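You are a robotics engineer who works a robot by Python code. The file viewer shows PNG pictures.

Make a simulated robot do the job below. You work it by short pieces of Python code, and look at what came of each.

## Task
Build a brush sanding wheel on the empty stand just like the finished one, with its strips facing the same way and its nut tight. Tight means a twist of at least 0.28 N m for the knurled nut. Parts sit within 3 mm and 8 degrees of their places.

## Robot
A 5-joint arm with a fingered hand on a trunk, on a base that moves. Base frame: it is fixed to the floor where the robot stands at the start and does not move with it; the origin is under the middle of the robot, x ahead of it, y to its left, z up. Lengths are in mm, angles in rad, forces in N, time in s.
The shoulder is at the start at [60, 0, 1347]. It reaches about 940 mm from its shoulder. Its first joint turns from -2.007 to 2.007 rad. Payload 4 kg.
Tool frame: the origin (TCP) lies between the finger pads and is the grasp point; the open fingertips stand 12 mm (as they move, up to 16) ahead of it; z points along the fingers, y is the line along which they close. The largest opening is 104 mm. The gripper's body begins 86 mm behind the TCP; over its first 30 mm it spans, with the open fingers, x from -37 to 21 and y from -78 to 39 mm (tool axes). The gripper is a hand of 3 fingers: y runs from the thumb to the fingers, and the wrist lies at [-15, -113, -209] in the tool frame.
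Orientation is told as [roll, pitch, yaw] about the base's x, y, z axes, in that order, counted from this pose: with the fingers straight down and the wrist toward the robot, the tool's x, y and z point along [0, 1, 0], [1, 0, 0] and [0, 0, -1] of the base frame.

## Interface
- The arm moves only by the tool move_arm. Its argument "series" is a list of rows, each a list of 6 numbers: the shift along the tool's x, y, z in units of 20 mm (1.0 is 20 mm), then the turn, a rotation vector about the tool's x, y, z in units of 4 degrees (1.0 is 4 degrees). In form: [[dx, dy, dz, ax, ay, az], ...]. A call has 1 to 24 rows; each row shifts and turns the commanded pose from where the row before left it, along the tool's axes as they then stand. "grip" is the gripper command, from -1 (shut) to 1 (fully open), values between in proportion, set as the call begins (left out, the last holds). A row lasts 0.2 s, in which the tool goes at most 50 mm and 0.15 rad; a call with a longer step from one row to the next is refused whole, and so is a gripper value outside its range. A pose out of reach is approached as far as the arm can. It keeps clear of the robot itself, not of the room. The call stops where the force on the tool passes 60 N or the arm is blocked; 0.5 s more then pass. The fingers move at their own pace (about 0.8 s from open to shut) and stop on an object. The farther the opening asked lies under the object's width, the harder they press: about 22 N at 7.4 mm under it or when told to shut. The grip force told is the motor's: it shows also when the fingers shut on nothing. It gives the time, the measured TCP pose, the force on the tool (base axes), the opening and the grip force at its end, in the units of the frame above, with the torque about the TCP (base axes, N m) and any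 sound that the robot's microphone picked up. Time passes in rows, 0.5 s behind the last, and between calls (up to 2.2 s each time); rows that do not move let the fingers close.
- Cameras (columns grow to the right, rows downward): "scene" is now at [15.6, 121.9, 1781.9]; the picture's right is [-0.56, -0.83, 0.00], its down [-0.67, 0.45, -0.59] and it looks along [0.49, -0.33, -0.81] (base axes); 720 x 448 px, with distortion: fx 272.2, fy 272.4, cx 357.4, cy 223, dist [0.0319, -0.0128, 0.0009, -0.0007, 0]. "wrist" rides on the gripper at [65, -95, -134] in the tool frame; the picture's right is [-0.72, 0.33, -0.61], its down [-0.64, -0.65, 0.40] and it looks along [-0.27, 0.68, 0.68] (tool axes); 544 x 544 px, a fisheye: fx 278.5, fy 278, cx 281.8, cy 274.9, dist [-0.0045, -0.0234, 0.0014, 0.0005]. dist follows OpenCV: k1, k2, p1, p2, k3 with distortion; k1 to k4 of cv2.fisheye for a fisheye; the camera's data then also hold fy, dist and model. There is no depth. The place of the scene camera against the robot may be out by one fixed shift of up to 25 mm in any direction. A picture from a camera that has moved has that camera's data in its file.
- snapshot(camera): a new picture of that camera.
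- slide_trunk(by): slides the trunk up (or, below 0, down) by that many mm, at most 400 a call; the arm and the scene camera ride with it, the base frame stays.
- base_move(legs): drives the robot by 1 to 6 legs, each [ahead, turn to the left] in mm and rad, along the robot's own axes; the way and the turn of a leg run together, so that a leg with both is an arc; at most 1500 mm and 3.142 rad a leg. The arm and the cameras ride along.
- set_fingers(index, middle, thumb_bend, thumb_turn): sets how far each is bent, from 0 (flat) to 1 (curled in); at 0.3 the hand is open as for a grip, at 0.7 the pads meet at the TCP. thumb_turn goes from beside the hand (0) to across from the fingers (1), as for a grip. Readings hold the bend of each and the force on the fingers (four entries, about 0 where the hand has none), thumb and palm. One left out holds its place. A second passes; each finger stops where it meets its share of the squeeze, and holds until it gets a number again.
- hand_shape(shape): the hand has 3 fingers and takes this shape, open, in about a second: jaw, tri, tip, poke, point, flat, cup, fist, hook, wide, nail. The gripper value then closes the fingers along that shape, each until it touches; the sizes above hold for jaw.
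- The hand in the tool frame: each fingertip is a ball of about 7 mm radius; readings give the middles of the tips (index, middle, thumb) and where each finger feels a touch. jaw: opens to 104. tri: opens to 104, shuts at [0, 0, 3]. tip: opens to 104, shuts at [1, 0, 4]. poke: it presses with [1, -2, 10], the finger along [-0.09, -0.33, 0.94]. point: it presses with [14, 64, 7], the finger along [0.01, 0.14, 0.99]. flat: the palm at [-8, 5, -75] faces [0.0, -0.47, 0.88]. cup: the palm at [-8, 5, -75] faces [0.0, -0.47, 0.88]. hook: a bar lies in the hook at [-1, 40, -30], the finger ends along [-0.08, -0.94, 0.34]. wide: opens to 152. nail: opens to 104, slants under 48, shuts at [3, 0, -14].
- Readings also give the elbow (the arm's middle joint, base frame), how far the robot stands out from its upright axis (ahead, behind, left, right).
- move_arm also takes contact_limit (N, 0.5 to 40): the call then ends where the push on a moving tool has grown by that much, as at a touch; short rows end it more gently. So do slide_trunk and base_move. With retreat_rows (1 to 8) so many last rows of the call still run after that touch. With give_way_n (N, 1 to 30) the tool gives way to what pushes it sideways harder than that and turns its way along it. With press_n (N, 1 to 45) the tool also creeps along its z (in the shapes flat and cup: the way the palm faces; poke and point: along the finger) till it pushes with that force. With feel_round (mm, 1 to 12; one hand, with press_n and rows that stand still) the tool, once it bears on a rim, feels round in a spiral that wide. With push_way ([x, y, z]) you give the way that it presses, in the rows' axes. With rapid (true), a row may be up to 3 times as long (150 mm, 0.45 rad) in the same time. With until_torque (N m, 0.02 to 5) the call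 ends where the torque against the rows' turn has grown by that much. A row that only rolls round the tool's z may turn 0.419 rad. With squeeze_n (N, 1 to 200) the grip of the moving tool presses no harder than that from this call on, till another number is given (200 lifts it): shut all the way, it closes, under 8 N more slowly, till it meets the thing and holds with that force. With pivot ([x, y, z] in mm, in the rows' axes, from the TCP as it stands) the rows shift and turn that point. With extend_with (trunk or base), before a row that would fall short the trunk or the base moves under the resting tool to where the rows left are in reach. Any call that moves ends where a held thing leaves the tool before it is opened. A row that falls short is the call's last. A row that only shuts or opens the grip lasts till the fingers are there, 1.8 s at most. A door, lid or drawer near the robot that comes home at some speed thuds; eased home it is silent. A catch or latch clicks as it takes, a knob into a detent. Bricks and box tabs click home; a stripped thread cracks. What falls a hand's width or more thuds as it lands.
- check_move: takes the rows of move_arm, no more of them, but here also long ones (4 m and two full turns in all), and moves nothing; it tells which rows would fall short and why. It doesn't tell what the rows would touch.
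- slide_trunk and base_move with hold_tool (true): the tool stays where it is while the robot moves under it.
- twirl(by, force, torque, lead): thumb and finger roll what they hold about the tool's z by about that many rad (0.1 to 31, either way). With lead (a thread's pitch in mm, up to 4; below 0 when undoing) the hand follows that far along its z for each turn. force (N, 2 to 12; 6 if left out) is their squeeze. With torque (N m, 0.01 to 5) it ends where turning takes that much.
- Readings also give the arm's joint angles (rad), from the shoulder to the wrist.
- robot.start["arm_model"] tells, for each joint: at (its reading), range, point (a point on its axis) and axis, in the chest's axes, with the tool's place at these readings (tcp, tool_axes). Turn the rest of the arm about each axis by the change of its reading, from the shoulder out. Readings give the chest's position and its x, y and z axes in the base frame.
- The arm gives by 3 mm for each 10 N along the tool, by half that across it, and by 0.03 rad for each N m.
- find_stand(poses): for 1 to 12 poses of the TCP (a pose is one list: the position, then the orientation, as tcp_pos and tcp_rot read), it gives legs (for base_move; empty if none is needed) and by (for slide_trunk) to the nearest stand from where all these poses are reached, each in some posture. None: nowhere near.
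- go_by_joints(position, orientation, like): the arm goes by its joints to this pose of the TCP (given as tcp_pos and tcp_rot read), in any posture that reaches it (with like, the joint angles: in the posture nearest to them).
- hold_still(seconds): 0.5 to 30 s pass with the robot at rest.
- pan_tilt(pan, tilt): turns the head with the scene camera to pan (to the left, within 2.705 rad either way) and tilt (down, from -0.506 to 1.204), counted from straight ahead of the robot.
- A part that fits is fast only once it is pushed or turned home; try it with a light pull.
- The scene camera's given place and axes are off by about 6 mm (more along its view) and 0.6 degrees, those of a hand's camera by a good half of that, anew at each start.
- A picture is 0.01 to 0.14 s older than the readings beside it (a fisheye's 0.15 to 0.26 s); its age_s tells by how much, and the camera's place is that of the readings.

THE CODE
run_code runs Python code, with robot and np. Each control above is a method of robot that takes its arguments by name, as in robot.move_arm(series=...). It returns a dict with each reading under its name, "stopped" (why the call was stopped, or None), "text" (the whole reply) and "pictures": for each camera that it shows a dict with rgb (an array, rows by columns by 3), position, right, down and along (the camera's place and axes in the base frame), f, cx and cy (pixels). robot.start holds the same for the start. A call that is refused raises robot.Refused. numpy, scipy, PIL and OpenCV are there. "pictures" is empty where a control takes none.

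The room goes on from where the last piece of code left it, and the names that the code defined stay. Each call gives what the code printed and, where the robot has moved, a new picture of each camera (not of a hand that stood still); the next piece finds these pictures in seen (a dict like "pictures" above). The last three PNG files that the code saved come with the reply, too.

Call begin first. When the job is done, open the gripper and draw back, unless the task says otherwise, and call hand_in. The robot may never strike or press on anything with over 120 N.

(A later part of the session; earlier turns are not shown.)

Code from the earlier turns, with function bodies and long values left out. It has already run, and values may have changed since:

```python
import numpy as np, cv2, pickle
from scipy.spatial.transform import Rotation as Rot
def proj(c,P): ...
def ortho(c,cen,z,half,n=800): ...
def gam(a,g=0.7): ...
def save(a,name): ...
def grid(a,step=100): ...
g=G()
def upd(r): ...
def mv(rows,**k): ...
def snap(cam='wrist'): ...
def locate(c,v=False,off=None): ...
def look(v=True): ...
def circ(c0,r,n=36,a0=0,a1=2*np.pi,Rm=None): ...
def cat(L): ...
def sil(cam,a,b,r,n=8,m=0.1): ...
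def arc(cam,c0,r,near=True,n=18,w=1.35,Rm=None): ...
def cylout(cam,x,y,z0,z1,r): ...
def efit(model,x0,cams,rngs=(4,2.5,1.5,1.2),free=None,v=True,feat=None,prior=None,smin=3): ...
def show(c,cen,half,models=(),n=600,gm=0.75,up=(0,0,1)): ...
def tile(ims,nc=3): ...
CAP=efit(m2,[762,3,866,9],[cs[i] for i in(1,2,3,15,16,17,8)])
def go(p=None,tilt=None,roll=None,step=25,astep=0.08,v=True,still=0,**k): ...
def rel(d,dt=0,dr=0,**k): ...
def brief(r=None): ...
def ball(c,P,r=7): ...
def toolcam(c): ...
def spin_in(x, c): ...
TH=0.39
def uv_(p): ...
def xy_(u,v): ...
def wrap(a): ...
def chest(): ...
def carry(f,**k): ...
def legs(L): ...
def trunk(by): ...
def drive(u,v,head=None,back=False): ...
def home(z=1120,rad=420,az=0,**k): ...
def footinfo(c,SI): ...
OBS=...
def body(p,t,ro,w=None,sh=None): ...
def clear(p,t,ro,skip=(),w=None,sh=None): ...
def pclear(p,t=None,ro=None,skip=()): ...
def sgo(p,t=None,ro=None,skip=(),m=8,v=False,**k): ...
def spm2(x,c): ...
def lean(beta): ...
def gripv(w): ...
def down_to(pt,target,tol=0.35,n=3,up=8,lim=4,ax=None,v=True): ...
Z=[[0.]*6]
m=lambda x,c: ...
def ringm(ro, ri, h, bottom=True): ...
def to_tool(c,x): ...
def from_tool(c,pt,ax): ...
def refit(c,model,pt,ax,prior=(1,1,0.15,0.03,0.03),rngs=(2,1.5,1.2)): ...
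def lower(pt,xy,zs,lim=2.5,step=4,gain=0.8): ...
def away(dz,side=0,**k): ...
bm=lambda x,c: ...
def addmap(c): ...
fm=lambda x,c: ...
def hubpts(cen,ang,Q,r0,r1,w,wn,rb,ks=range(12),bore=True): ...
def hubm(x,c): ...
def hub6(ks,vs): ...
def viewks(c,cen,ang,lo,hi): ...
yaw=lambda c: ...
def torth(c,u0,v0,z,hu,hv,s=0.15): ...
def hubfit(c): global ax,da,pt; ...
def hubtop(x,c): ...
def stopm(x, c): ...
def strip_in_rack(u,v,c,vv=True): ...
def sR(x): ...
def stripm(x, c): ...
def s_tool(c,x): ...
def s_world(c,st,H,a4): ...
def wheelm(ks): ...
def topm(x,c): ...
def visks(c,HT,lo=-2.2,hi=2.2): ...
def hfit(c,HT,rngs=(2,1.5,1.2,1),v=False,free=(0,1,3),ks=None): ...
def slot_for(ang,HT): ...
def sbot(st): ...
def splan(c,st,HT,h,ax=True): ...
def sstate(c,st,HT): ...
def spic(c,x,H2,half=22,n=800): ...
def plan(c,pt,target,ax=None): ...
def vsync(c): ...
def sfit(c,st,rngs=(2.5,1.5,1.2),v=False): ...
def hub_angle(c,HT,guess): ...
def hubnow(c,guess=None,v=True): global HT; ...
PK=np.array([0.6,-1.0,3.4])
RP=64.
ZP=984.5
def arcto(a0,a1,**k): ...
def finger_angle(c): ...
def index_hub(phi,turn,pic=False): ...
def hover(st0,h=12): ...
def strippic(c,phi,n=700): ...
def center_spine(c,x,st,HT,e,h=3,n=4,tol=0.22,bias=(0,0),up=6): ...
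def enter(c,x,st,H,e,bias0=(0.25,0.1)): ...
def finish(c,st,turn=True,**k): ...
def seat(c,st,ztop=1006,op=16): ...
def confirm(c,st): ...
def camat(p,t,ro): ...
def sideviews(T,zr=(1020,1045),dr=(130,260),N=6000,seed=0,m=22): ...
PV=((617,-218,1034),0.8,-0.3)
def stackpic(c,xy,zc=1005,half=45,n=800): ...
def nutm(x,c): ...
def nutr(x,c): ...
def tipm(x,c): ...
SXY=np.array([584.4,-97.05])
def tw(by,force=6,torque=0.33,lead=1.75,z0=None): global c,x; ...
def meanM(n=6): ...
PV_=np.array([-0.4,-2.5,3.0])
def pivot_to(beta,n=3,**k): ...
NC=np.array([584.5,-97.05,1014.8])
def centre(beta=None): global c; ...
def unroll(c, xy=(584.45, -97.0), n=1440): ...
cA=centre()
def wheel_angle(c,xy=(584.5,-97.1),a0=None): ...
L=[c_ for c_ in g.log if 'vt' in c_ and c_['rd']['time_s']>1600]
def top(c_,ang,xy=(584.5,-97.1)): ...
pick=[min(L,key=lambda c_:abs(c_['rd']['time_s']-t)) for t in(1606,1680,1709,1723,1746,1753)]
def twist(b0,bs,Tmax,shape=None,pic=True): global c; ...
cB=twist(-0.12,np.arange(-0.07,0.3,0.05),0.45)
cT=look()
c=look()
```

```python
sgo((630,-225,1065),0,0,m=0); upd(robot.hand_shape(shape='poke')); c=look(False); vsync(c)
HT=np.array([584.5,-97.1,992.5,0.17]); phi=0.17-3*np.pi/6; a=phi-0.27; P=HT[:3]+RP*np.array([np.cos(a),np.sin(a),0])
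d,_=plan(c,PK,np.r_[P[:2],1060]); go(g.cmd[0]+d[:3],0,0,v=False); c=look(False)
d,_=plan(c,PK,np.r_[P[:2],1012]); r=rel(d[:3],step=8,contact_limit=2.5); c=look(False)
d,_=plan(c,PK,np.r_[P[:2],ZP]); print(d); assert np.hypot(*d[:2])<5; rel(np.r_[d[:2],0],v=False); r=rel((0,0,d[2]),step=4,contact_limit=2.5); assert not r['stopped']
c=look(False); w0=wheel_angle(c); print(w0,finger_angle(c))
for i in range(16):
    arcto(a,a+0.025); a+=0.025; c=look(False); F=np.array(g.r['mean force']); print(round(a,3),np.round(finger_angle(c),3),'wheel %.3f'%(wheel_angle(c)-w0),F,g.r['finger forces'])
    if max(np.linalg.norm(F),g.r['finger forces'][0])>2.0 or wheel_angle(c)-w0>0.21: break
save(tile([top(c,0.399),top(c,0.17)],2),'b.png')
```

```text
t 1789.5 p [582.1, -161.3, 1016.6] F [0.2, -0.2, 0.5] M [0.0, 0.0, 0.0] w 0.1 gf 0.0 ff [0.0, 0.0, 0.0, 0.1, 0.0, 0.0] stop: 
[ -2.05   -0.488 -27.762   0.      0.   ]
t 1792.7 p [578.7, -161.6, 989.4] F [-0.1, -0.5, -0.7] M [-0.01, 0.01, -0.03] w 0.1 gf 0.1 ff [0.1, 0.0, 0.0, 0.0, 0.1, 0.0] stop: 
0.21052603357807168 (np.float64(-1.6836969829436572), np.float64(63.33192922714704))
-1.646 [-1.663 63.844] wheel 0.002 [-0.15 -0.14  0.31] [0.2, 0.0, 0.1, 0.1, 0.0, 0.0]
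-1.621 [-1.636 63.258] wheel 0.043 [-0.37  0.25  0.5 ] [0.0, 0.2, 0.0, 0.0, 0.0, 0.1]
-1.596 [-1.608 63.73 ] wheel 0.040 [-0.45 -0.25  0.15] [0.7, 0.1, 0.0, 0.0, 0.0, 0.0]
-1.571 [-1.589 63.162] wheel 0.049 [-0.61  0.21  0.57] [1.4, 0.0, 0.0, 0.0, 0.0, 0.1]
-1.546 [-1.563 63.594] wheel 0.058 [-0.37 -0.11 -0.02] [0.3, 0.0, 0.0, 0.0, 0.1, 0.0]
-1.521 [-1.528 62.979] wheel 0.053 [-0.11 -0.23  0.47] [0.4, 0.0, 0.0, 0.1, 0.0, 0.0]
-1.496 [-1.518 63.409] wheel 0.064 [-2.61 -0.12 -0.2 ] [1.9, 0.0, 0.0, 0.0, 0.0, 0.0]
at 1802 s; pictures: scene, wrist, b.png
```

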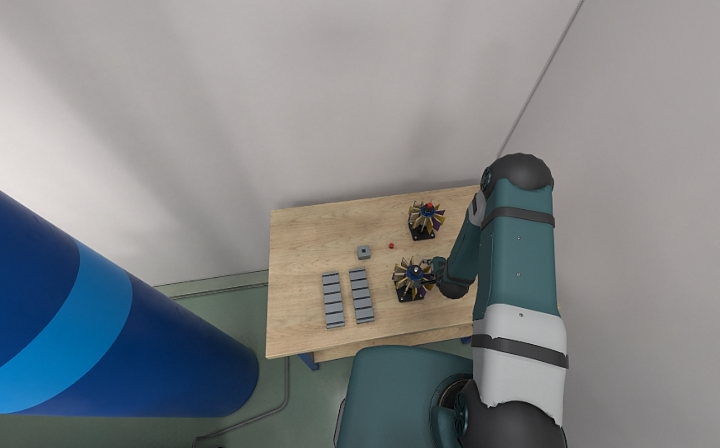

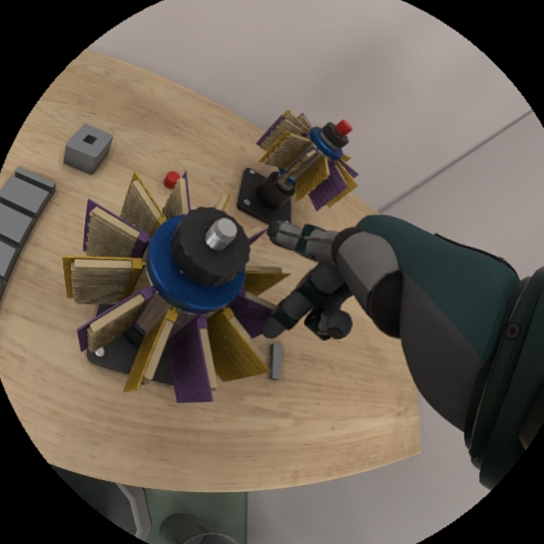

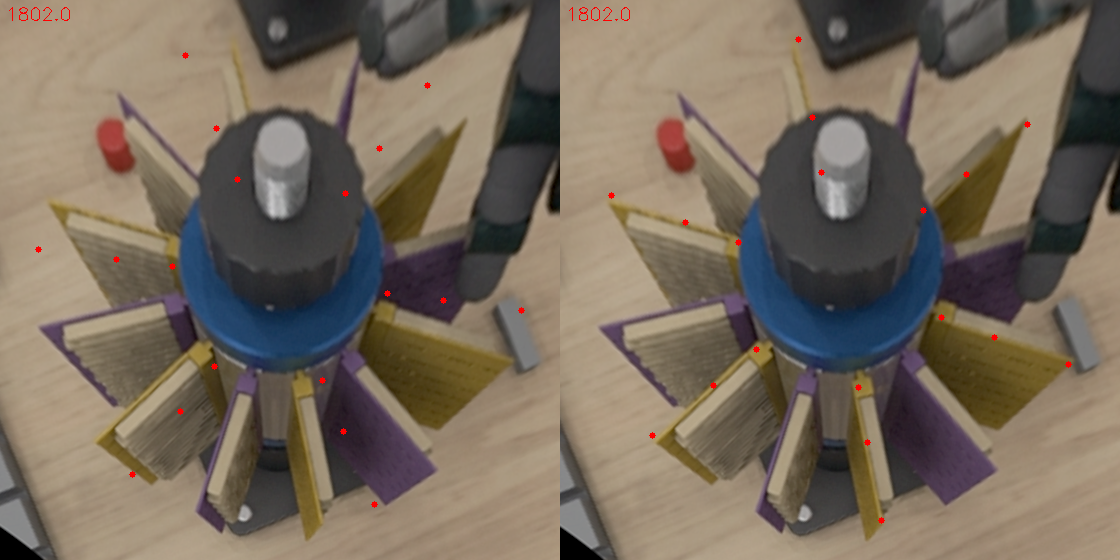

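```python
arcto(a,a-0.15); rel((0,0,75),v=False,step=15); upd(robot.hand_shape(shape='tip')); mv(Z*3,grip=gripv(52)); c=look(False); vsync(c)
def overnut():
    global c
    c=look(False); d,_=plan(c,PV_,NC+[0,0,45]); go(g.cmd[0]+d[:3],0,0,v=False); c=look(False)
    d,_=plan(c,PV_,NC+[0,0,16]); rel(d[:3],step=8,v=False,contact_limit=2.5); c=look(False)
    d,_=plan(c,PV_,NC); assert np.hypot(*d[:2])<3; r=rel(d[:3],step=4,v=False,contact_limit=2.5); assert not r['stopped']
def twist(b0,bs,Tmax,hold=0,stop_free=False):
    global c
    c=centre(b0); w0=wheel_angle(c)
    mv(Z*5,grip=-1,squeeze_n=200); brief(); y0=g.r['tcp_rot'][2]; log=[]; wd=g.r['gripper_width']
    for b in bs:
        r=pivot_to(b,n=1); M=np.array(r['moment']); F=np.array(r['contact_force']); cc=snap(); log.append(cc); ft=r['fingertips']
        print(round(b,2),'yaw %.3f'%(r['tcp_rot'][2]-y0),'M',M,'F',F,'w',r['gripper_width'],r['finger forces'],ft[0],ft[2],r.get('heard') or '')
        if abs(M[2])>Tmax or r['stopped'] or np.linalg.norm(F)>9 or r['gripper_width']<wd-2.5: break
    if hold: print('held',meanM(hold))
    mv(Z*4,grip=gripv(50))
    print('wheel',round(w0,3),[float(round(wheel_angle(locate(cc,False)),3)) for cc in log])
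    c=centre(0.0); print('wheel after',wheel_angle(c))
    return c
overnut(); cA=centre(0.0)
cB=twist(0.2,np.arange(0.15,-0.16,-0.05),0.46)
save(grid(np.vstack([unroll(cA),unroll(cB)])),'a.png')
```

```text
centre err [-0.39  0.16 -0.02]
centre err [ 0.09 -0.15 -0.06]
t 1822.6 p [587.0, -97.5, 1018.3] F [1.1, -0.7, 0.3] M [-0.03, -0.05, 0.05] w 31.6 gf 22.0 ff [22.5, 0.1, 0.0, 0.0, 21.4, 0.1] stop:  mean force: [0.84, 0.08, -0.14] touch: [[-1.4, 20.3, 3.7], None, [0.0, -20.3, 3.3]]
0.15 yaw 0.060 M [ 0.04 -0.08 -0.08] F [ 2.7 -0.8  0.8] w 31.4 [22.4, 0.0, 0.0, 0.0, 19.9, 0.1] [-1.0, 22.5, 4.0] [1.7, -24.5, 3.0] 
0.1 yaw 0.131 M [ 0.02 -0.09 -0.23] F [ 2.   1.6 -0.6] w 31.4 [22.2, 0.0, 0.0, 0.1, 20.0, 0.0] [-1.0, 22.5, 4.0] [3.2, -24.7, 2.7] 
0.05 yaw 0.204 M [ 0.02 -0.05 -0.39] F [2.2 1.  0.2] w 31.2 [23.0, 0.0, 0.0, 0.0, 20.6, 0.1] [-0.8, 23.8, 4.0] [4.4, -24.3, 2.9] 
-0.0 yaw 0.273 M [ 0.04 -0.02 -0.43] F [2.2 2.6 0.4] w 31.0 [22.1, 0.0, 0.0, 0.0, 20.5, 0.1] [-0.8, 23.8, 4.0] [4.4, -24.3, 2.9] 
-0.05 yaw 0.350 M [ 0.15 -0.14 -0.06] F [ 0.8  2.7 -1.7] w 31.0 [22.6, 0.0, 0.0, 0.0, 19.9, 0.1] [2.7, 22.6, 4.1] [-6.5, -23.9, 2.1] 
-0.1 yaw 0.428 M [ 0.09 -0.13 -0.1 ] F [ 2.4 -2.1 -0.2] w 31.5 [20.5, 0.0, 0.0, 0.1, 19.0, 0.0] [2.9, 22.9, 3.8] [-1.7, -24.5, 2.5] 
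-0.15 yaw 0.496 M [ 0.09 -0.13 -0.13] F [ 2.9 -3.  -0.3] w 32.2 [21.4, 0.1, 0.0, 0.0, 20.0, 0.0] [2.2, 23.9, 3.1] [1.0, -24.9, 3.0] 
wheel 0.303 [0.279, 0.272, 0.298, 0.311, 0.317, 0.325, 0.128]
centre err [ 0.   -0.01  0.33]
wheel after 0.2884497982125475
at 1835 s; pictures: scene, wrist, a.png
```

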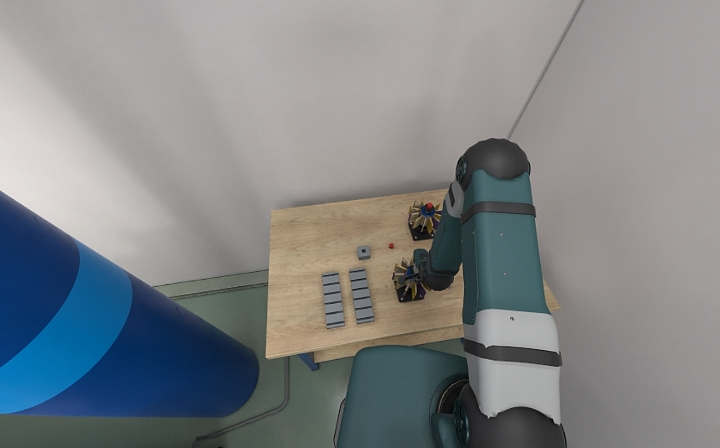

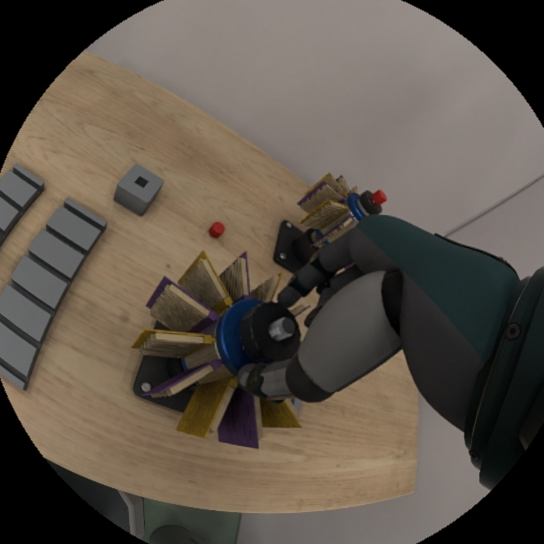

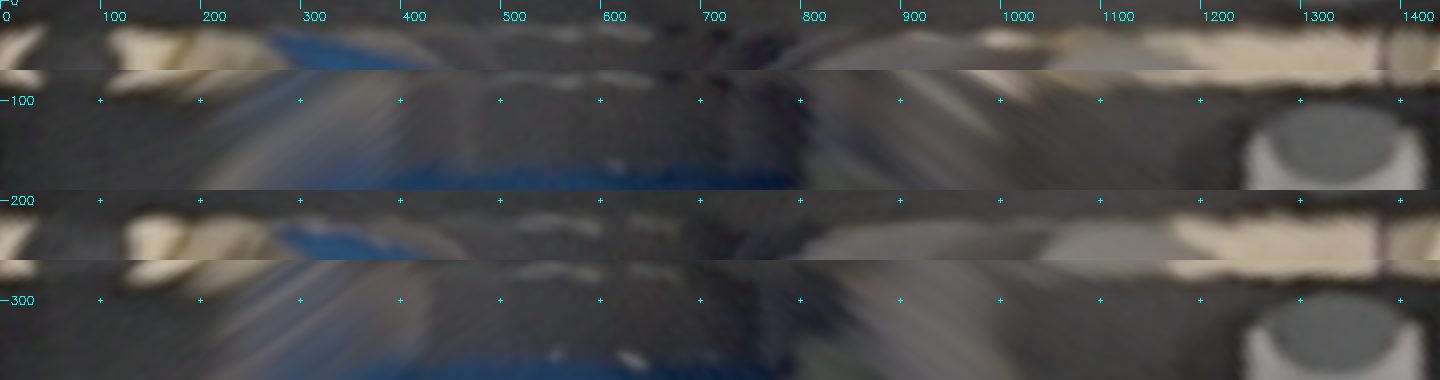

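```python
r=upd(robot.twirl(by=-0.7,force=10)); brief(); mv(Z*3,grip=gripv(52)); c=look(False); vsync(c); print(wheel_angle(c))
rel((0,0,50),step=10,contact_limit=3,v=False)
def nudge(wnow,goal,fmax=2.0):
    """wnow: true wheel angle now; push CCW until goal"""
    global c,HT
    upd(robot.hand_shape(shape='poke')); c=look(False); vsync(c)
    HT=np.array([584.5,-97.1,992.5,wnow]); phi=wnow+round((-1.4-wnow)/(np.pi/6))*np.pi/6; a=phi-0.3; P=HT[:3]+RP*np.array([np.cos(a),np.sin(a),0])
    d,_=plan(c,PK,np.r_[P[:2],1060]); go(g.cmd[0]+d[:3],0,0,v=False); c=look(False)
    d,_=plan(c,PK,np.r_[P[:2],1012]); r=rel(d[:3],step=8,contact_limit=2.5,v=False); c=look(False)
    d,_=plan(c,PK,np.r_[P[:2],ZP]); assert np.hypot(*d[:2])<5; rel(np.r_[d[:2],0],v=False); r=rel((0,0,d[2]),step=4,contact_limit=2.5,v=False); assert not r['stopped']
    c=look(False); print('start',wheel_angle(c)-0.04,finger_angle(c))
    for i in range(20):
        w=wheel_angle(c)-0.04; s_=0.05 if goal-w>0.09 else 0.022
        if w>goal-0.01: break
        arcto(a,a+s_); a+=s_; c=look(False); F=np.array(g.r['mean force']); print(round(a,3),'wheel %.3f'%(wheel_angle(c)-0.04),F,g.r['finger forces'][0])
        if max(np.linalg.norm(F),g.r['finger forces'][0])>fmax: break
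    im=top(c,0.399); arcto(a,a-0.08); rel((0,0,75),v=False,step=15); return im
im=nudge(0.23,0.50); save(im,'b.png')
```

```text
t 1846.0 p [587.6, -96.3, 1018.1] F [-0.6, 0.5, -0.4] M [-0.01, -0.01, -0.02] w 42.6 gf 0.0 ff [0.0, 0.0, 0.1, 0.0, 0.1, 0.0] stop:  mean force: [0.22, -0.08, -0.01] fingers rolled: -0.681 strokes: 4
0.3284810951764398
start 0.2839842025145597 (np.float64(-1.6505571115632816), np.float64(64.35430801644978))
-1.591 wheel 0.283 [ 0.39 -0.02  0.16] 0.0
-1.541 wheel 0.283 [ 0.19 -0.32 -0.11] 0.0
-1.491 wheel 0.281 [ 0.09  0.02 -0.04] 0.0
-1.441 wheel 0.280 [ 0.13 -0.03 -0.01] 0.1
-1.391 wheel 0.288 [-0.44 -0.87  0.49] 0.0
-1.341 wheel 0.352 [-1.48 -0.12  0.92] 1.5
-1.291 wheel 0.431 [-1.03 -0.3   0.61] 1.4
-1.269 wheel 0.444 [-0.49 -0.08  0.71] 0.7
-1.247 wheel 0.447 [-0.89 -0.85  0.65] 1.2
-1.225 wheel 0.480 [-0.76 -0.35  0.25] 1.3
-1.203 wheel 0.498 [-1.35 -0.21  0.36] 1.2
at 1875 s; pictures: scene, wrist, b.png
```

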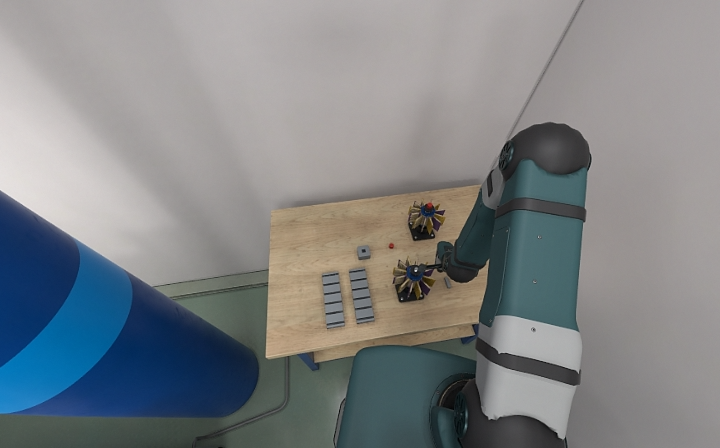

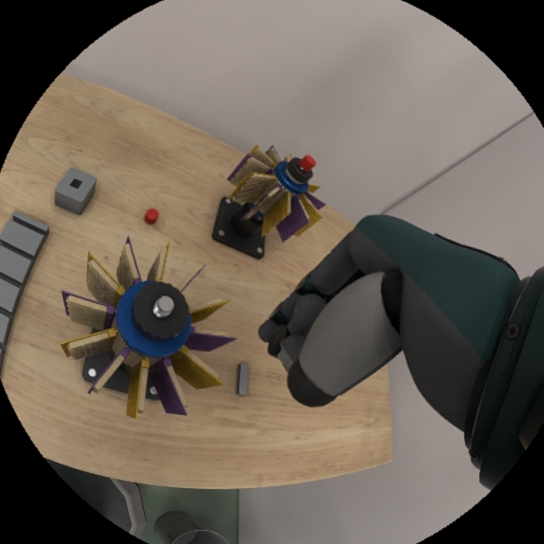

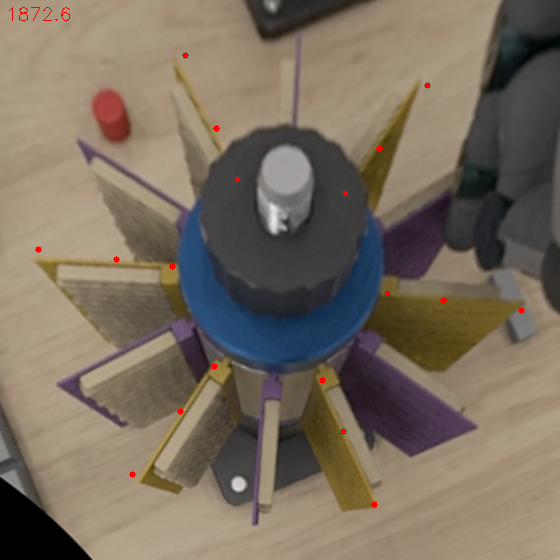

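```python
upd(robot.hand_shape(shape='tip')); mv(Z*3,grip=gripv(52)); c=look(False); vsync(c); overnut(); c=centre(0.0); print(wheel_angle(c))
r=upd(robot.twirl(by=2.5,force=10,torque=0.12)); brief(); mv(Z*3,grip=gripv(52)); c=look(False); vsync(c); print(wheel_angle(c))
cB=twist(-0.12,np.arange(-0.07,0.24,0.05),0.39)
save(top(cB,0.399),'b.png')
```

```text
centre err [ 0.22 -0.08 -0.35]
0.5334901417251485
t 1892.2 p [586.2, -96.3, 1018.8] F [-0.2, 0.2, 0.0] M [-0.01, -0.01, -0.02] w 42.2 gf 0.1 ff [0.0, 0.0, 0.1, 0.0, 0.0, 0.0] stop: the twist at the wrist rose to the torque asked for mean force: [0.62, 0.21, -0.03] fingers rolled: 0.559 strokes: 1
0.4279622692904563
centre err [-0.36 -0.6   0.24]
t 1900.2 p [588.8, -95.7, 1017.4] F [-0.3, 0.4, -0.3] M [-0.01, 0.04, 0.05] w 29.8 gf 21.6 ff [21.0, 0.1, 0.0, 0.1, 21.0, 0.0] stop:  mean force: [0.65, 0.21, 0.02] touch: [[-1.7, 19.1, 3.3], None, [-0.3, -21.1, 2.6]]
-0.07 yaw -0.076 M [-0.02 -0.02  0.18] F [-1.3  1.6 -1.1] w 29.3 [21.5, 0.0, 0.1, 0.1, 21.8, 0.1] [-1.4, 23.0, 3.8] [-1.9, -24.7, 3.2] 
-0.02 yaw -0.147 M [-0.01 -0.03  0.24] F [0.1 2.2 0.7] w 29.0 [22.5, 0.0, 0.1, 0.0, 22.7, 0.0] [-0.5, 22.2, 4.2] [-2.9, -26.8, 3.4] 
0.03 yaw -0.221 M [-0.04  0.04  0.26] F [ 0.5  2.6 -0.3] w 29.2 [22.6, 0.1, 0.0, 0.1, 21.7, 0.0] [-0.5, 22.2, 4.2] [-2.9, -26.8, 3.4] 
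0.08 yaw -0.296 M [-0.03 -0.01  0.23] F [ 0.   3.4 -0.6] w 30.2 [21.6, 0.0, 0.0, 0.0, 20.3, 0.1] [1.1, 22.2, 4.3] [-0.4, -25.5, 2.9] 
0.13 yaw -0.364 M [-0.04 -0.05  0.3 ] F [2.5 1.8 0.7] w 30.2 [21.1, 0.0, 0.0, 0.0, 20.3, 0.1] [1.1, 22.2, 4.3] [-0.4, -25.5, 2.9] 
0.18 yaw -0.434 M [-0.1  -0.07  0.33] F [ 1.1 -0.1 -2.6] w 30.5 [22.2, 0.0, 0.0, 0.1, 21.3, 0.0] [1.1, 22.2, 4.3] [0.4, -24.8, 3.7] 
0.23 yaw -0.503 M [-0.08  0.01  0.32] F [-1.1  1.6 -0.6] w 30.5 [20.3, 0.1, 0.0, 0.1, 21.8, 0.1] [0.7, 22.8, 3.6] [0.1, -25.7, 2.8] 
wheel 0.424 [0.442, 0.449, 0.417, 0.403, 0.398, 0.406, 0.367]
centre err [-0.23  0.08 -0.31]
wheel after 0.36298836434640175
at 1912 s; pictures: scene, wrist, b.png
```

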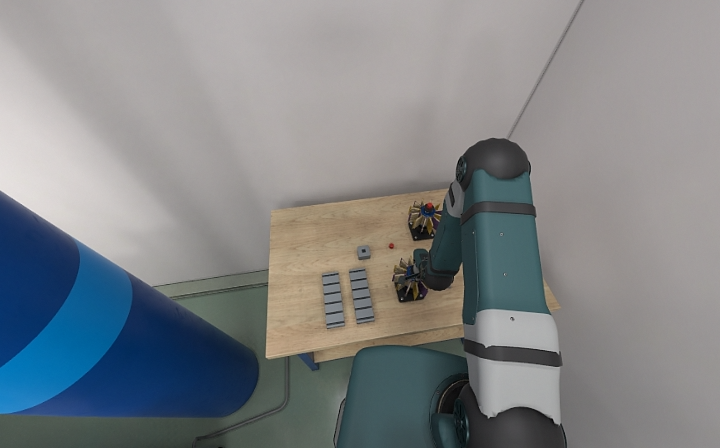

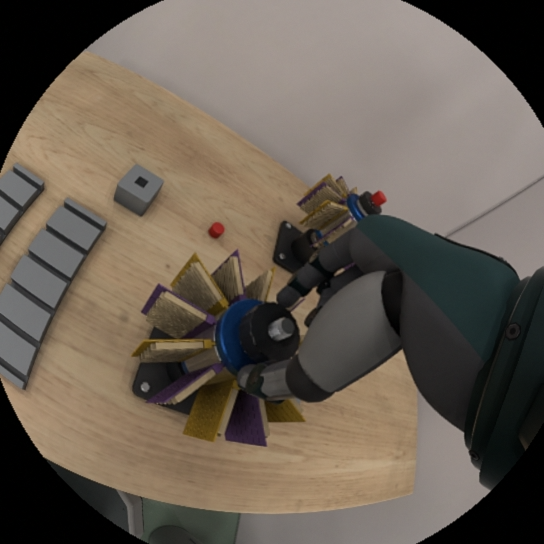

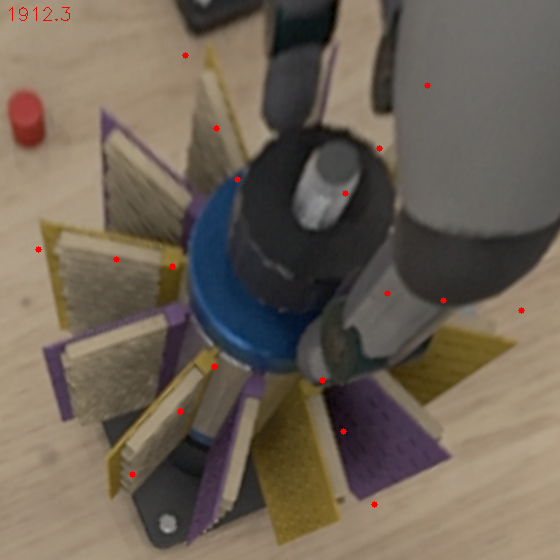

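```python
cB=twist(-0.12,np.arange(-0.07,0.24,0.05),0.405)
save(top(cB,0.399),'b.png')
```

```text
centre err [-0.29  0.37  0.19]
t 1916.9 p [588.4, -98.3, 1017.3] F [1.2, -0.7, 0.1] M [0.02, -0.1, -0.09] w 31.3 gf 22.0 ff [22.4, 0.1, 0.0, 0.0, 20.5, 0.0] stop:  mean force: [0.96, 0.18, -0.03] touch: [[3.6, 18.7, 3.8], None, [0.9, -20.8, 3.3]]
-0.07 yaw -0.069 M [-0.02 -0.08  0.02] F [ 1.7 -0.8  0.7] w 31.3 [22.2, 0.0, 0.0, 0.0, 20.9, 0.0] [3.0, 23.5, 3.8] [-1.4, -24.8, 2.8] 
-0.02 yaw -0.138 M [-0.01 -0.08  0.12] F [ 1.5 -1.7  0.6] w 31.3 [22.0, 0.1, 0.0, 0.0, 20.7, 0.1] [3.8, 23.0, 3.5] [-1.4, -24.8, 2.8] 
0.03 yaw -0.213 M [-0.05 -0.06  0.25] F [ 1.6 -3.7 -0.1] w 31.3 [22.3, 0.0, 0.0, 0.1, 20.3, 0.0] [3.8, 23.0, 3.5] [-2.3, -24.8, 3.4] 
0.08 yaw -0.283 M [-0.09 -0.06  0.36] F [ 3.5 -5.9 -0.4] w 31.5 [23.2, 0.0, 0.0, 0.1, 21.2, 0.0] [4.0, 22.9, 5.6] [-2.3, -24.8, 3.4] 
0.13 yaw -0.352 M [-0.07 -0.03  0.37] F [ 1.2 -5.1  0.1] w 31.1 [23.7, 0.0, 0.0, 0.0, 22.7, 0.1] [4.0, 22.9, 5.6] [-0.5, -24.8, 2.2] 
0.18 yaw -0.422 M [-0.1   0.01  0.35] F [ 2.3 -5.2  0.1] w 31.2 [24.5, 0.1, 0.0, 0.0, 22.8, 0.0] [4.0, 22.9, 5.6] [-0.5, -24.8, 2.2] 
0.23 yaw -0.489 M [-0.06  0.    0.39] F [ 2.  -4.5 -0.6] w 31.1 [25.0, 0.1, 0.0, 0.0, 22.8, 0.0] [4.9, 22.7, 5.2] [-0.7, -23.8, 3.1] 
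wheel 0.374 [0.409, 0.397, 0.385, 0.406, 0.353, 0.381, 0.326]
centre err [ 0.67 -0.89 -0.16]
wheel after 0.32600525707532196
at 1928 s; pictures: scene, wrist, b.png
```

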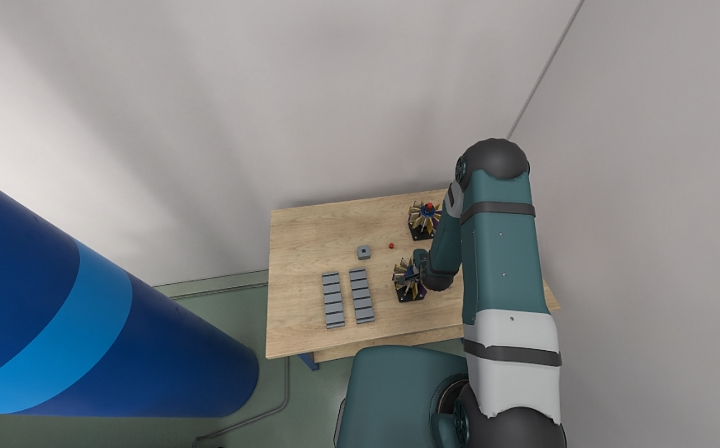

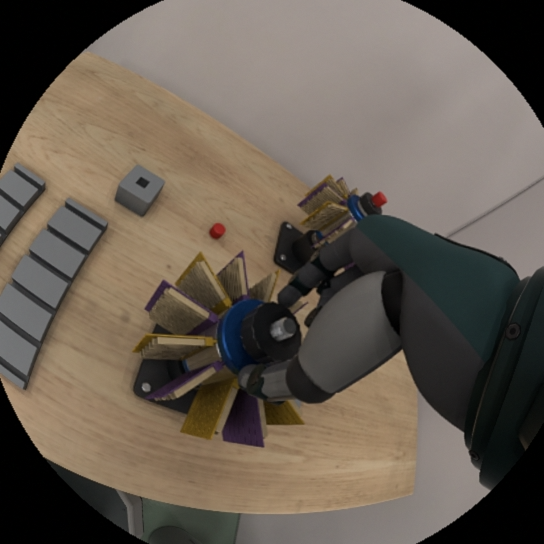

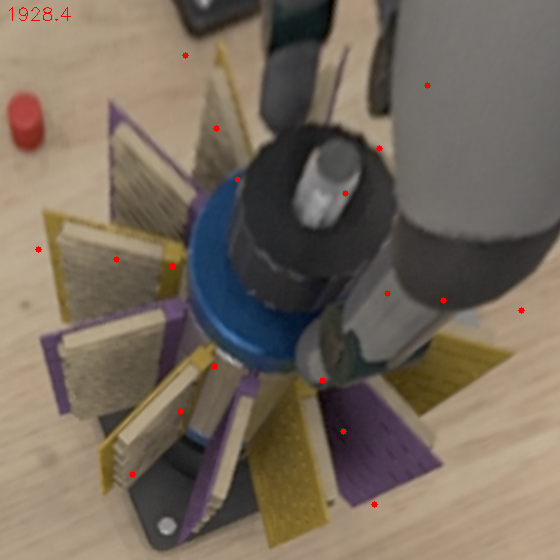

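```python
r=rel((0,0,60),step=10,contact_limit=3,v=False); mv(Z*2,grip=gripv(36))
sgo((CAP[0]-10,CAP[1],1080),0,0,m=0); c1=look(False)
print(pclear((CAP[0],CAP[1],862)))
sgo((CAP[0],CAP[1],900),0,0,step=15); c=look()
def capm(x,c,R=9.45,H=15.0):
    Q=Rot.from_rotvec([x[3],x[4],0]).as_matrix(); t=np.array(x[:3]); b=t-Q[:,2]*H
    return cat([arc(c,t,R,False,20,1.45,Rm=Q),arc(c,b,R,True,20,1.45,Rm=Q),sil(c,b,t,R,5)])
xc=efit(lambda x,c:cylout(c,x[0],x[1],850,x[2],x[3]),CAP,[c,c1,cT])
x=efit(capm,[xc[0],xc[1],865,0,0],[c],free=[0,1])
save(tile([show(c,x[:3]-[0,0,7],25,[capm(x,c)[0]],n=600),show(c,x[:3]-[0,0,7],25,n=600)],2),'a.png')
```

```text
((np.float64(9.565144372606738), 'hand', 'wheel'), np.float64(524.3310737782112), np.float64(636.5798212997315))
loc ncc 0.97 n 35235 d [ 2.2  2.2 -0.9  1.7  0.   2.2] tcp [763.2    2.4  900.01] [-0.006 -0.005  0.272]
fit [760.951   1.674 864.927   9.382] med 0.16 in 0.94 n 132
fit [761.076   1.558 865.      0.      0.   ] med 0.20 in 0.92 n 50
at 1939 s; pictures: scene, wrist, a.png
```

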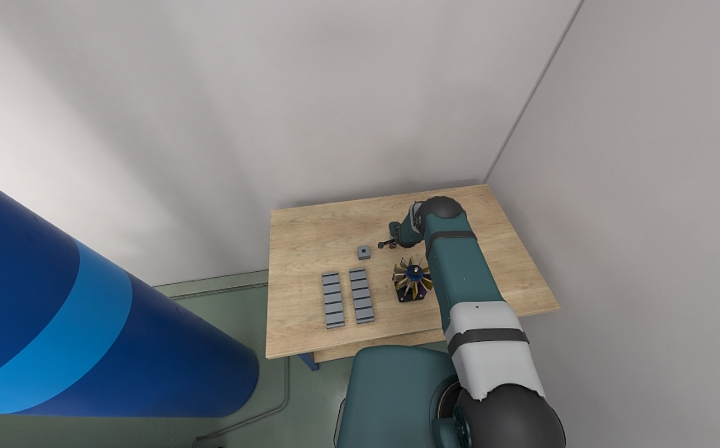

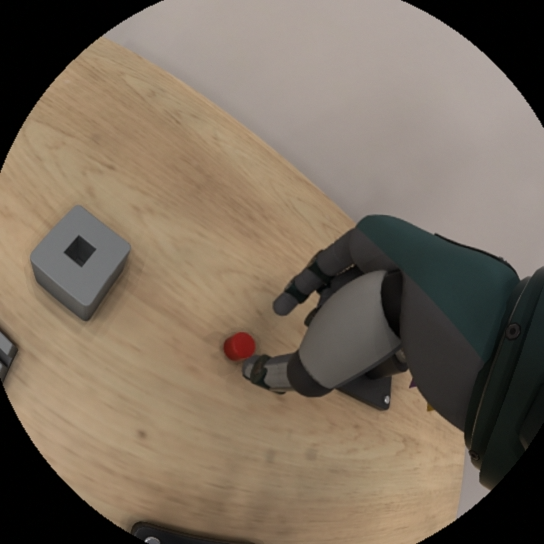

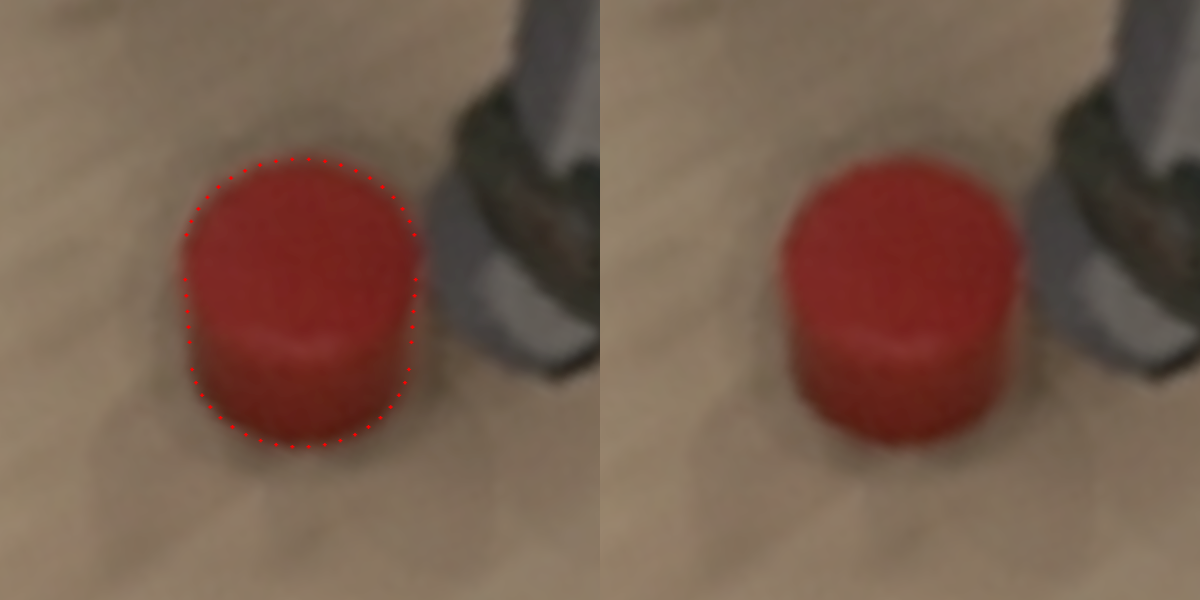

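```python
t,ro=lean(-0.15); print(pclear((CAP[0],CAP[1],862),t,ro)); go(None,t,ro,v=False); mv(Z*2,grip=gripv(30)); c=look(False)
GT=np.array([-0.8,-2.0,3.2])
d,_=plan(c,GT,(x[0],x[1],885)); rel(d[:3],step=8,v=False,contact_limit=2)
c=down_to(GT,(x[0],x[1],874),lim=2,tol=0.5); x=efit(capm,x,[c],free=[0,1])
c=lower(GT,x[:2],[865,859.3],lim=1.5,step=2,gain=0.5); x=efit(capm,x,[c],free=[0,1]); print(to_tool(c,x)); brief()
save(show(c,x[:3]-[0,0,7],30,[capm(x,c)[0]],n=700),'a.png')
```

```text
((np.float64(11.122496874431896), 'hand', 'wheel'), np.float64(617.4591675091295), np.float64(636.0719203007146))
  err [ 0.25 -0.7   1.31] ncc 0.97
  err [-0.72  1.27 -0.73] ncc 0.97
  err [-0.11 -0.31  0.47] ncc 0.97
fit [761.227   1.587 865.      0.      0.   ] med 0.13 in 0.88 n 50
  at [760.36   1.76 865.01] F [0.1, -0.8, -0.3] w 31.1 [0.0, 0.0, 0.0, 0.0, 0.1, 0.0]
  at [760.72   2.01 859.43] F [0.2, 0.7, 0.6] w 31.1 [0.0, 0.1, 0.1, 0.0, 0.0, 0.0]
fit [761.345   1.488 865.      0.      0.   ] med 0.16 in 0.88 n 50
(array([-2.399, -1.678, -2.186]), array([-0.154,  0.002, -0.988]))
t 1953.0 p [760.6, 3.2, 863.6] F [0.2, 0.7, 0.6] M [-0.03, -0.02, -0.01] w 31.1 gf 0.1 ff [0.0, 0.1, 0.1, 0.0, 0.0, 0.0] stop:  mean force: [0.46, -0.26, 0.23]
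at 1953 s; pictures: scene, wrist, a.png
```

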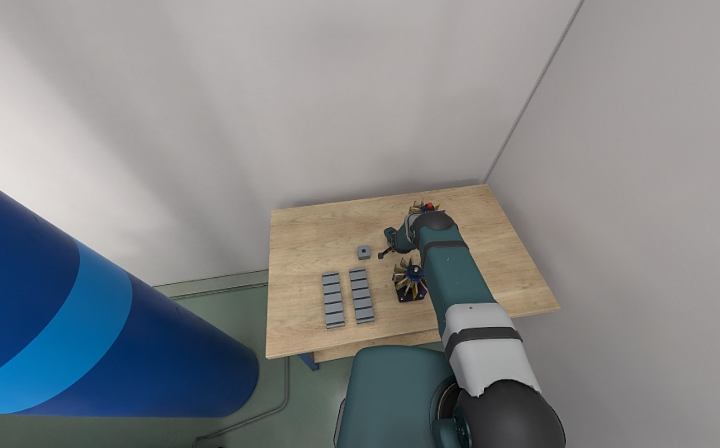

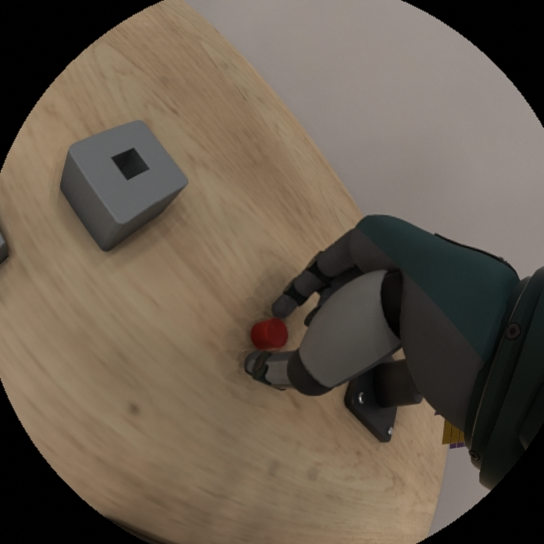

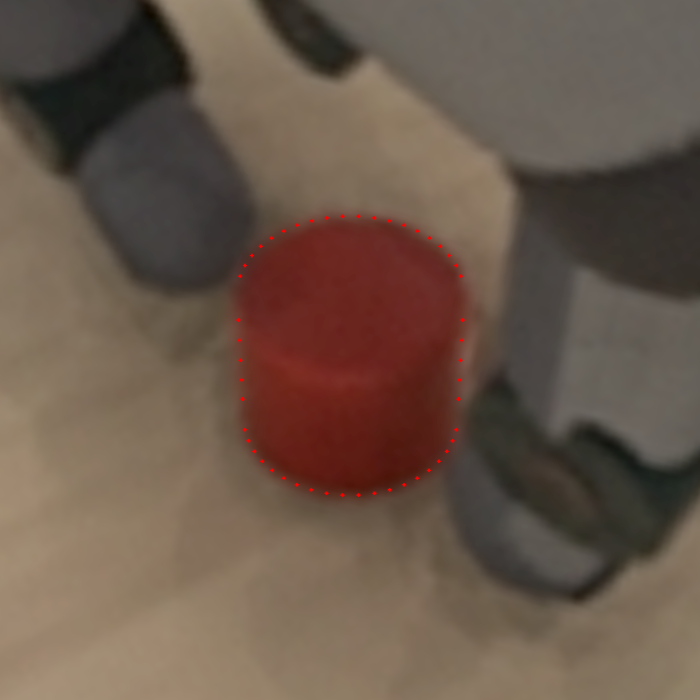

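```python
c=lower(GT,x[:2],[859.0],lim=1.5,step=2,gain=0.7); x=efit(capm,x,[c],free=[0,1]); print(to_tool(c,x))
mv(Z*6,grip=-1,squeeze_n=5); brief()
c=look(False); x=efit(capm,x,[c],free=[0,1]); pt,ax=to_tool(c,x); print(pt,ax); ims=[show(c,c['vt'][0]+c['vt'][1]@pt,25,[capm(x,c)[0]],n=560)]
rel((0,0,12),step=3,v=False); c=look(False); x,p_,a_=refit(c,capm,pt,ax,prior=(1,1,0.15,0.05,0.05)); print(p_,a_); brief(); ims.append(show(c,c['vt'][0]+c['vt'][1]@pt,25,[capm(x,c)[0]],n=560))
rel((0,20,20),step=8,v=False); rel((0,-20,0),step=8,v=False); c=look(False); x,p_,a_=refit(c,capm,pt,ax,prior=(1,1,0.15,0.05,0.05)); print(p_,a_); brief(); ims.append(show(c,c['vt'][0]+c['vt'][1]@pt,25,[capm(x,c)[0]],n=560))
save(tile(ims,3),'a.png')
```

```text
at [761.02   1.07 859.29] F [1.4, -0.3, -0.4] w 31.1 [0.0, 0.0, 0.0, 0.1, 0.0, 0.1]
fit [761.262   1.518 865.      0.      0.   ] med 0.15 in 0.90 n 50
(array([-1.398, -1.562, -2.487]), array([-0.154,  0.002, -0.988]))
t 1956.5 p [761.6, 0.4, 864.4] F [-0.3, 0.0, -0.7] M [-0.03, -0.01, -0.01] w 17.7 gf 5.5 ff [4.2, 0.0, 0.1, 0.0, 4.2, 0.0] stop:  mean force: [-0.25, -0.16, -0.1] touch: [[1.4, 9.0, 3.7], None, [-0.3, -11.0, 2.5]]
fit [760.66    1.215 865.      0.      0.   ] med 0.23 in 0.77 n 47
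[-1.433 -2.267 -2.462] [-0.155  0.002 -0.988]
fit [760.858   2.039 878.31    0.027   0.026] med 0.18 in 0.83 n 54
[-1.855 -2.327 -2.395] [-0.189  0.012 -0.982]
t 1958.7 p [761.6, 1.8, 876.5] F [0.9, -0.1, 0.1] M [-0.01, -0.01, 0.0] w 17.7 gf 5.3 ff [4.2, 0.0, 0.0, 0.1, 4.1, 0.1] stop:  mean force: [-0.17, -0.12, 0.2] touch: [[1.1, 9.0, 4.0], None, [-0.2, -11.2, 3.0]]
fit [761.898   1.69  897.19   -0.006   0.005] med 0.18 in 0.85 n 52
[-1.542 -1.428 -2.427] [-0.15   0.011 -0.989]
t 1961.5 p [762.4, 0.8, 895.7] F [1.0, -0.3, -0.7] M [-0.01, -0.02, 0.01] w 17.0 gf 5.6 ff [4.1, 0.0, 0.0, 0.0, 4.1, 0.1] stop:  mean force: [0.22, -0.21, -0.09] touch: [[0.2, 9.7, 3.9], None, [0.6, -9.4, 2.9]]
at 1962 s; pictures: scene, wrist, a.png
```

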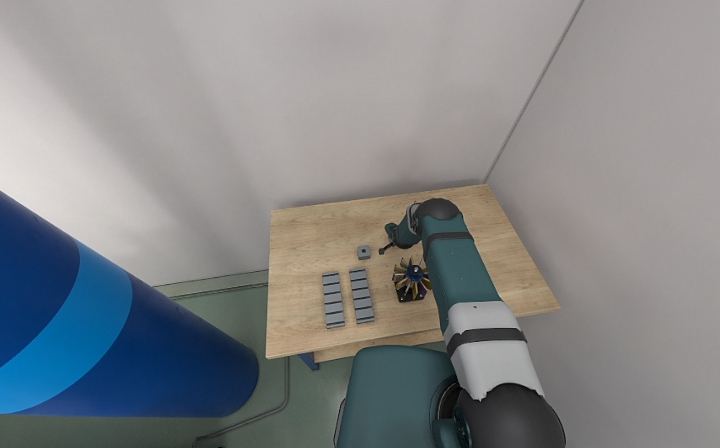

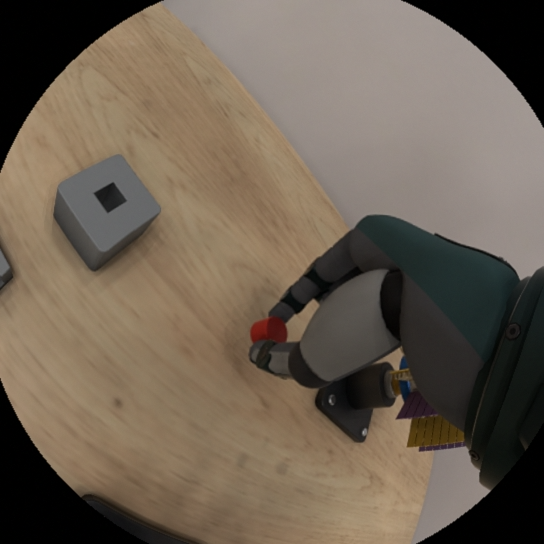

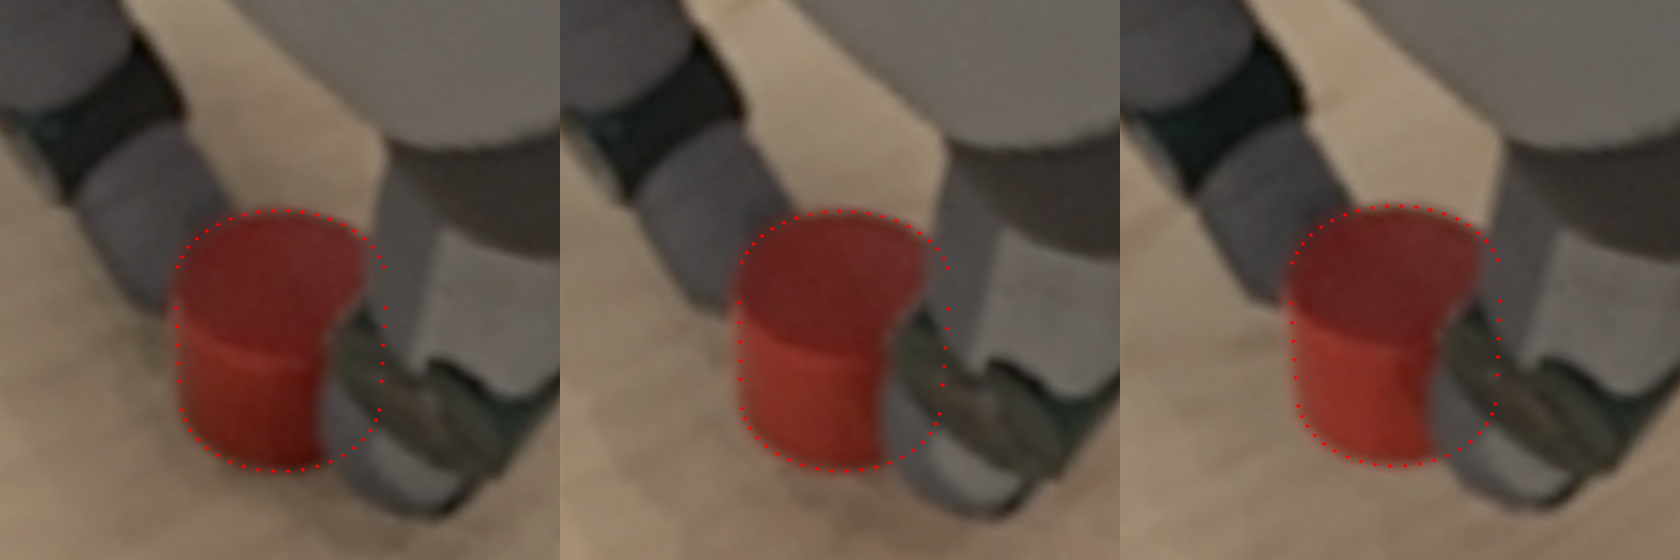

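```python
pt=p_; ax=np.array([-0.154,0.005,-0.988])
r=sgo((760,0,1065),step=12,m=0); assert not r['stopped']
r=sgo((612,-122,1065),step=12,m=0); assert not r['stopped']
c1=look(); x,p_,a_=refit(c1,capm,pt,ax,prior=(1,1,0.15,0.05,0.05)); print(p_,a_); brief()
def tipm2(x,c):
    return cat([circ((x[0],x[1],1033.4),4.93,24),sil(c,(x[0],x[1],1024),(x[0],x[1],1031),5.85,6),arc(c,(x[0],x[1],1022.2),19.3,False,20,1.4),arc(c,(x[0],x[1],1008.3),19.3,True,16)])
xs=efit(tipm2,SXY,[c1])
save(tile([show(c1,(584.6,-97.2,1020),35,[tipm2(xs,c1)[0]],n=700),show(c1,x[:3],25,[capm(x,c1)[0]],n=700)],2),'a.png')
```

```text
loc ncc 0.98 n 20733 d [-0.9  1.6 -0.9  0.2 -1.5  0.3] tcp [ 611.8  -124.98 1064.73] [-0.158 -0.006  0.3  ]
fit [ 610.557 -126.859 1067.324    0.01     0.018] med 0.17 in 0.81 n 52
[-1.82  -1.729 -2.35 ] [-0.171  0.02  -0.985]
t 1969.1 p [612.4, -125.6, 1065.8] F [0.2, -0.5, 0.8] M [0.02, 0.03, -0.02] w 17.2 gf 5.3 ff [4.3, 0.0, 0.1, 0.0, 4.2, 0.0] stop:  mean force: [-0.18, -0.02, 0.01] touch: [[0.3, 10.2, 3.6], None, [0.6, -10.3, 3.3]]
fit [584.63 -96.88] med 0.19 in 0.83 n 71
at 1969 s; pictures: scene, wrist, a.png
```

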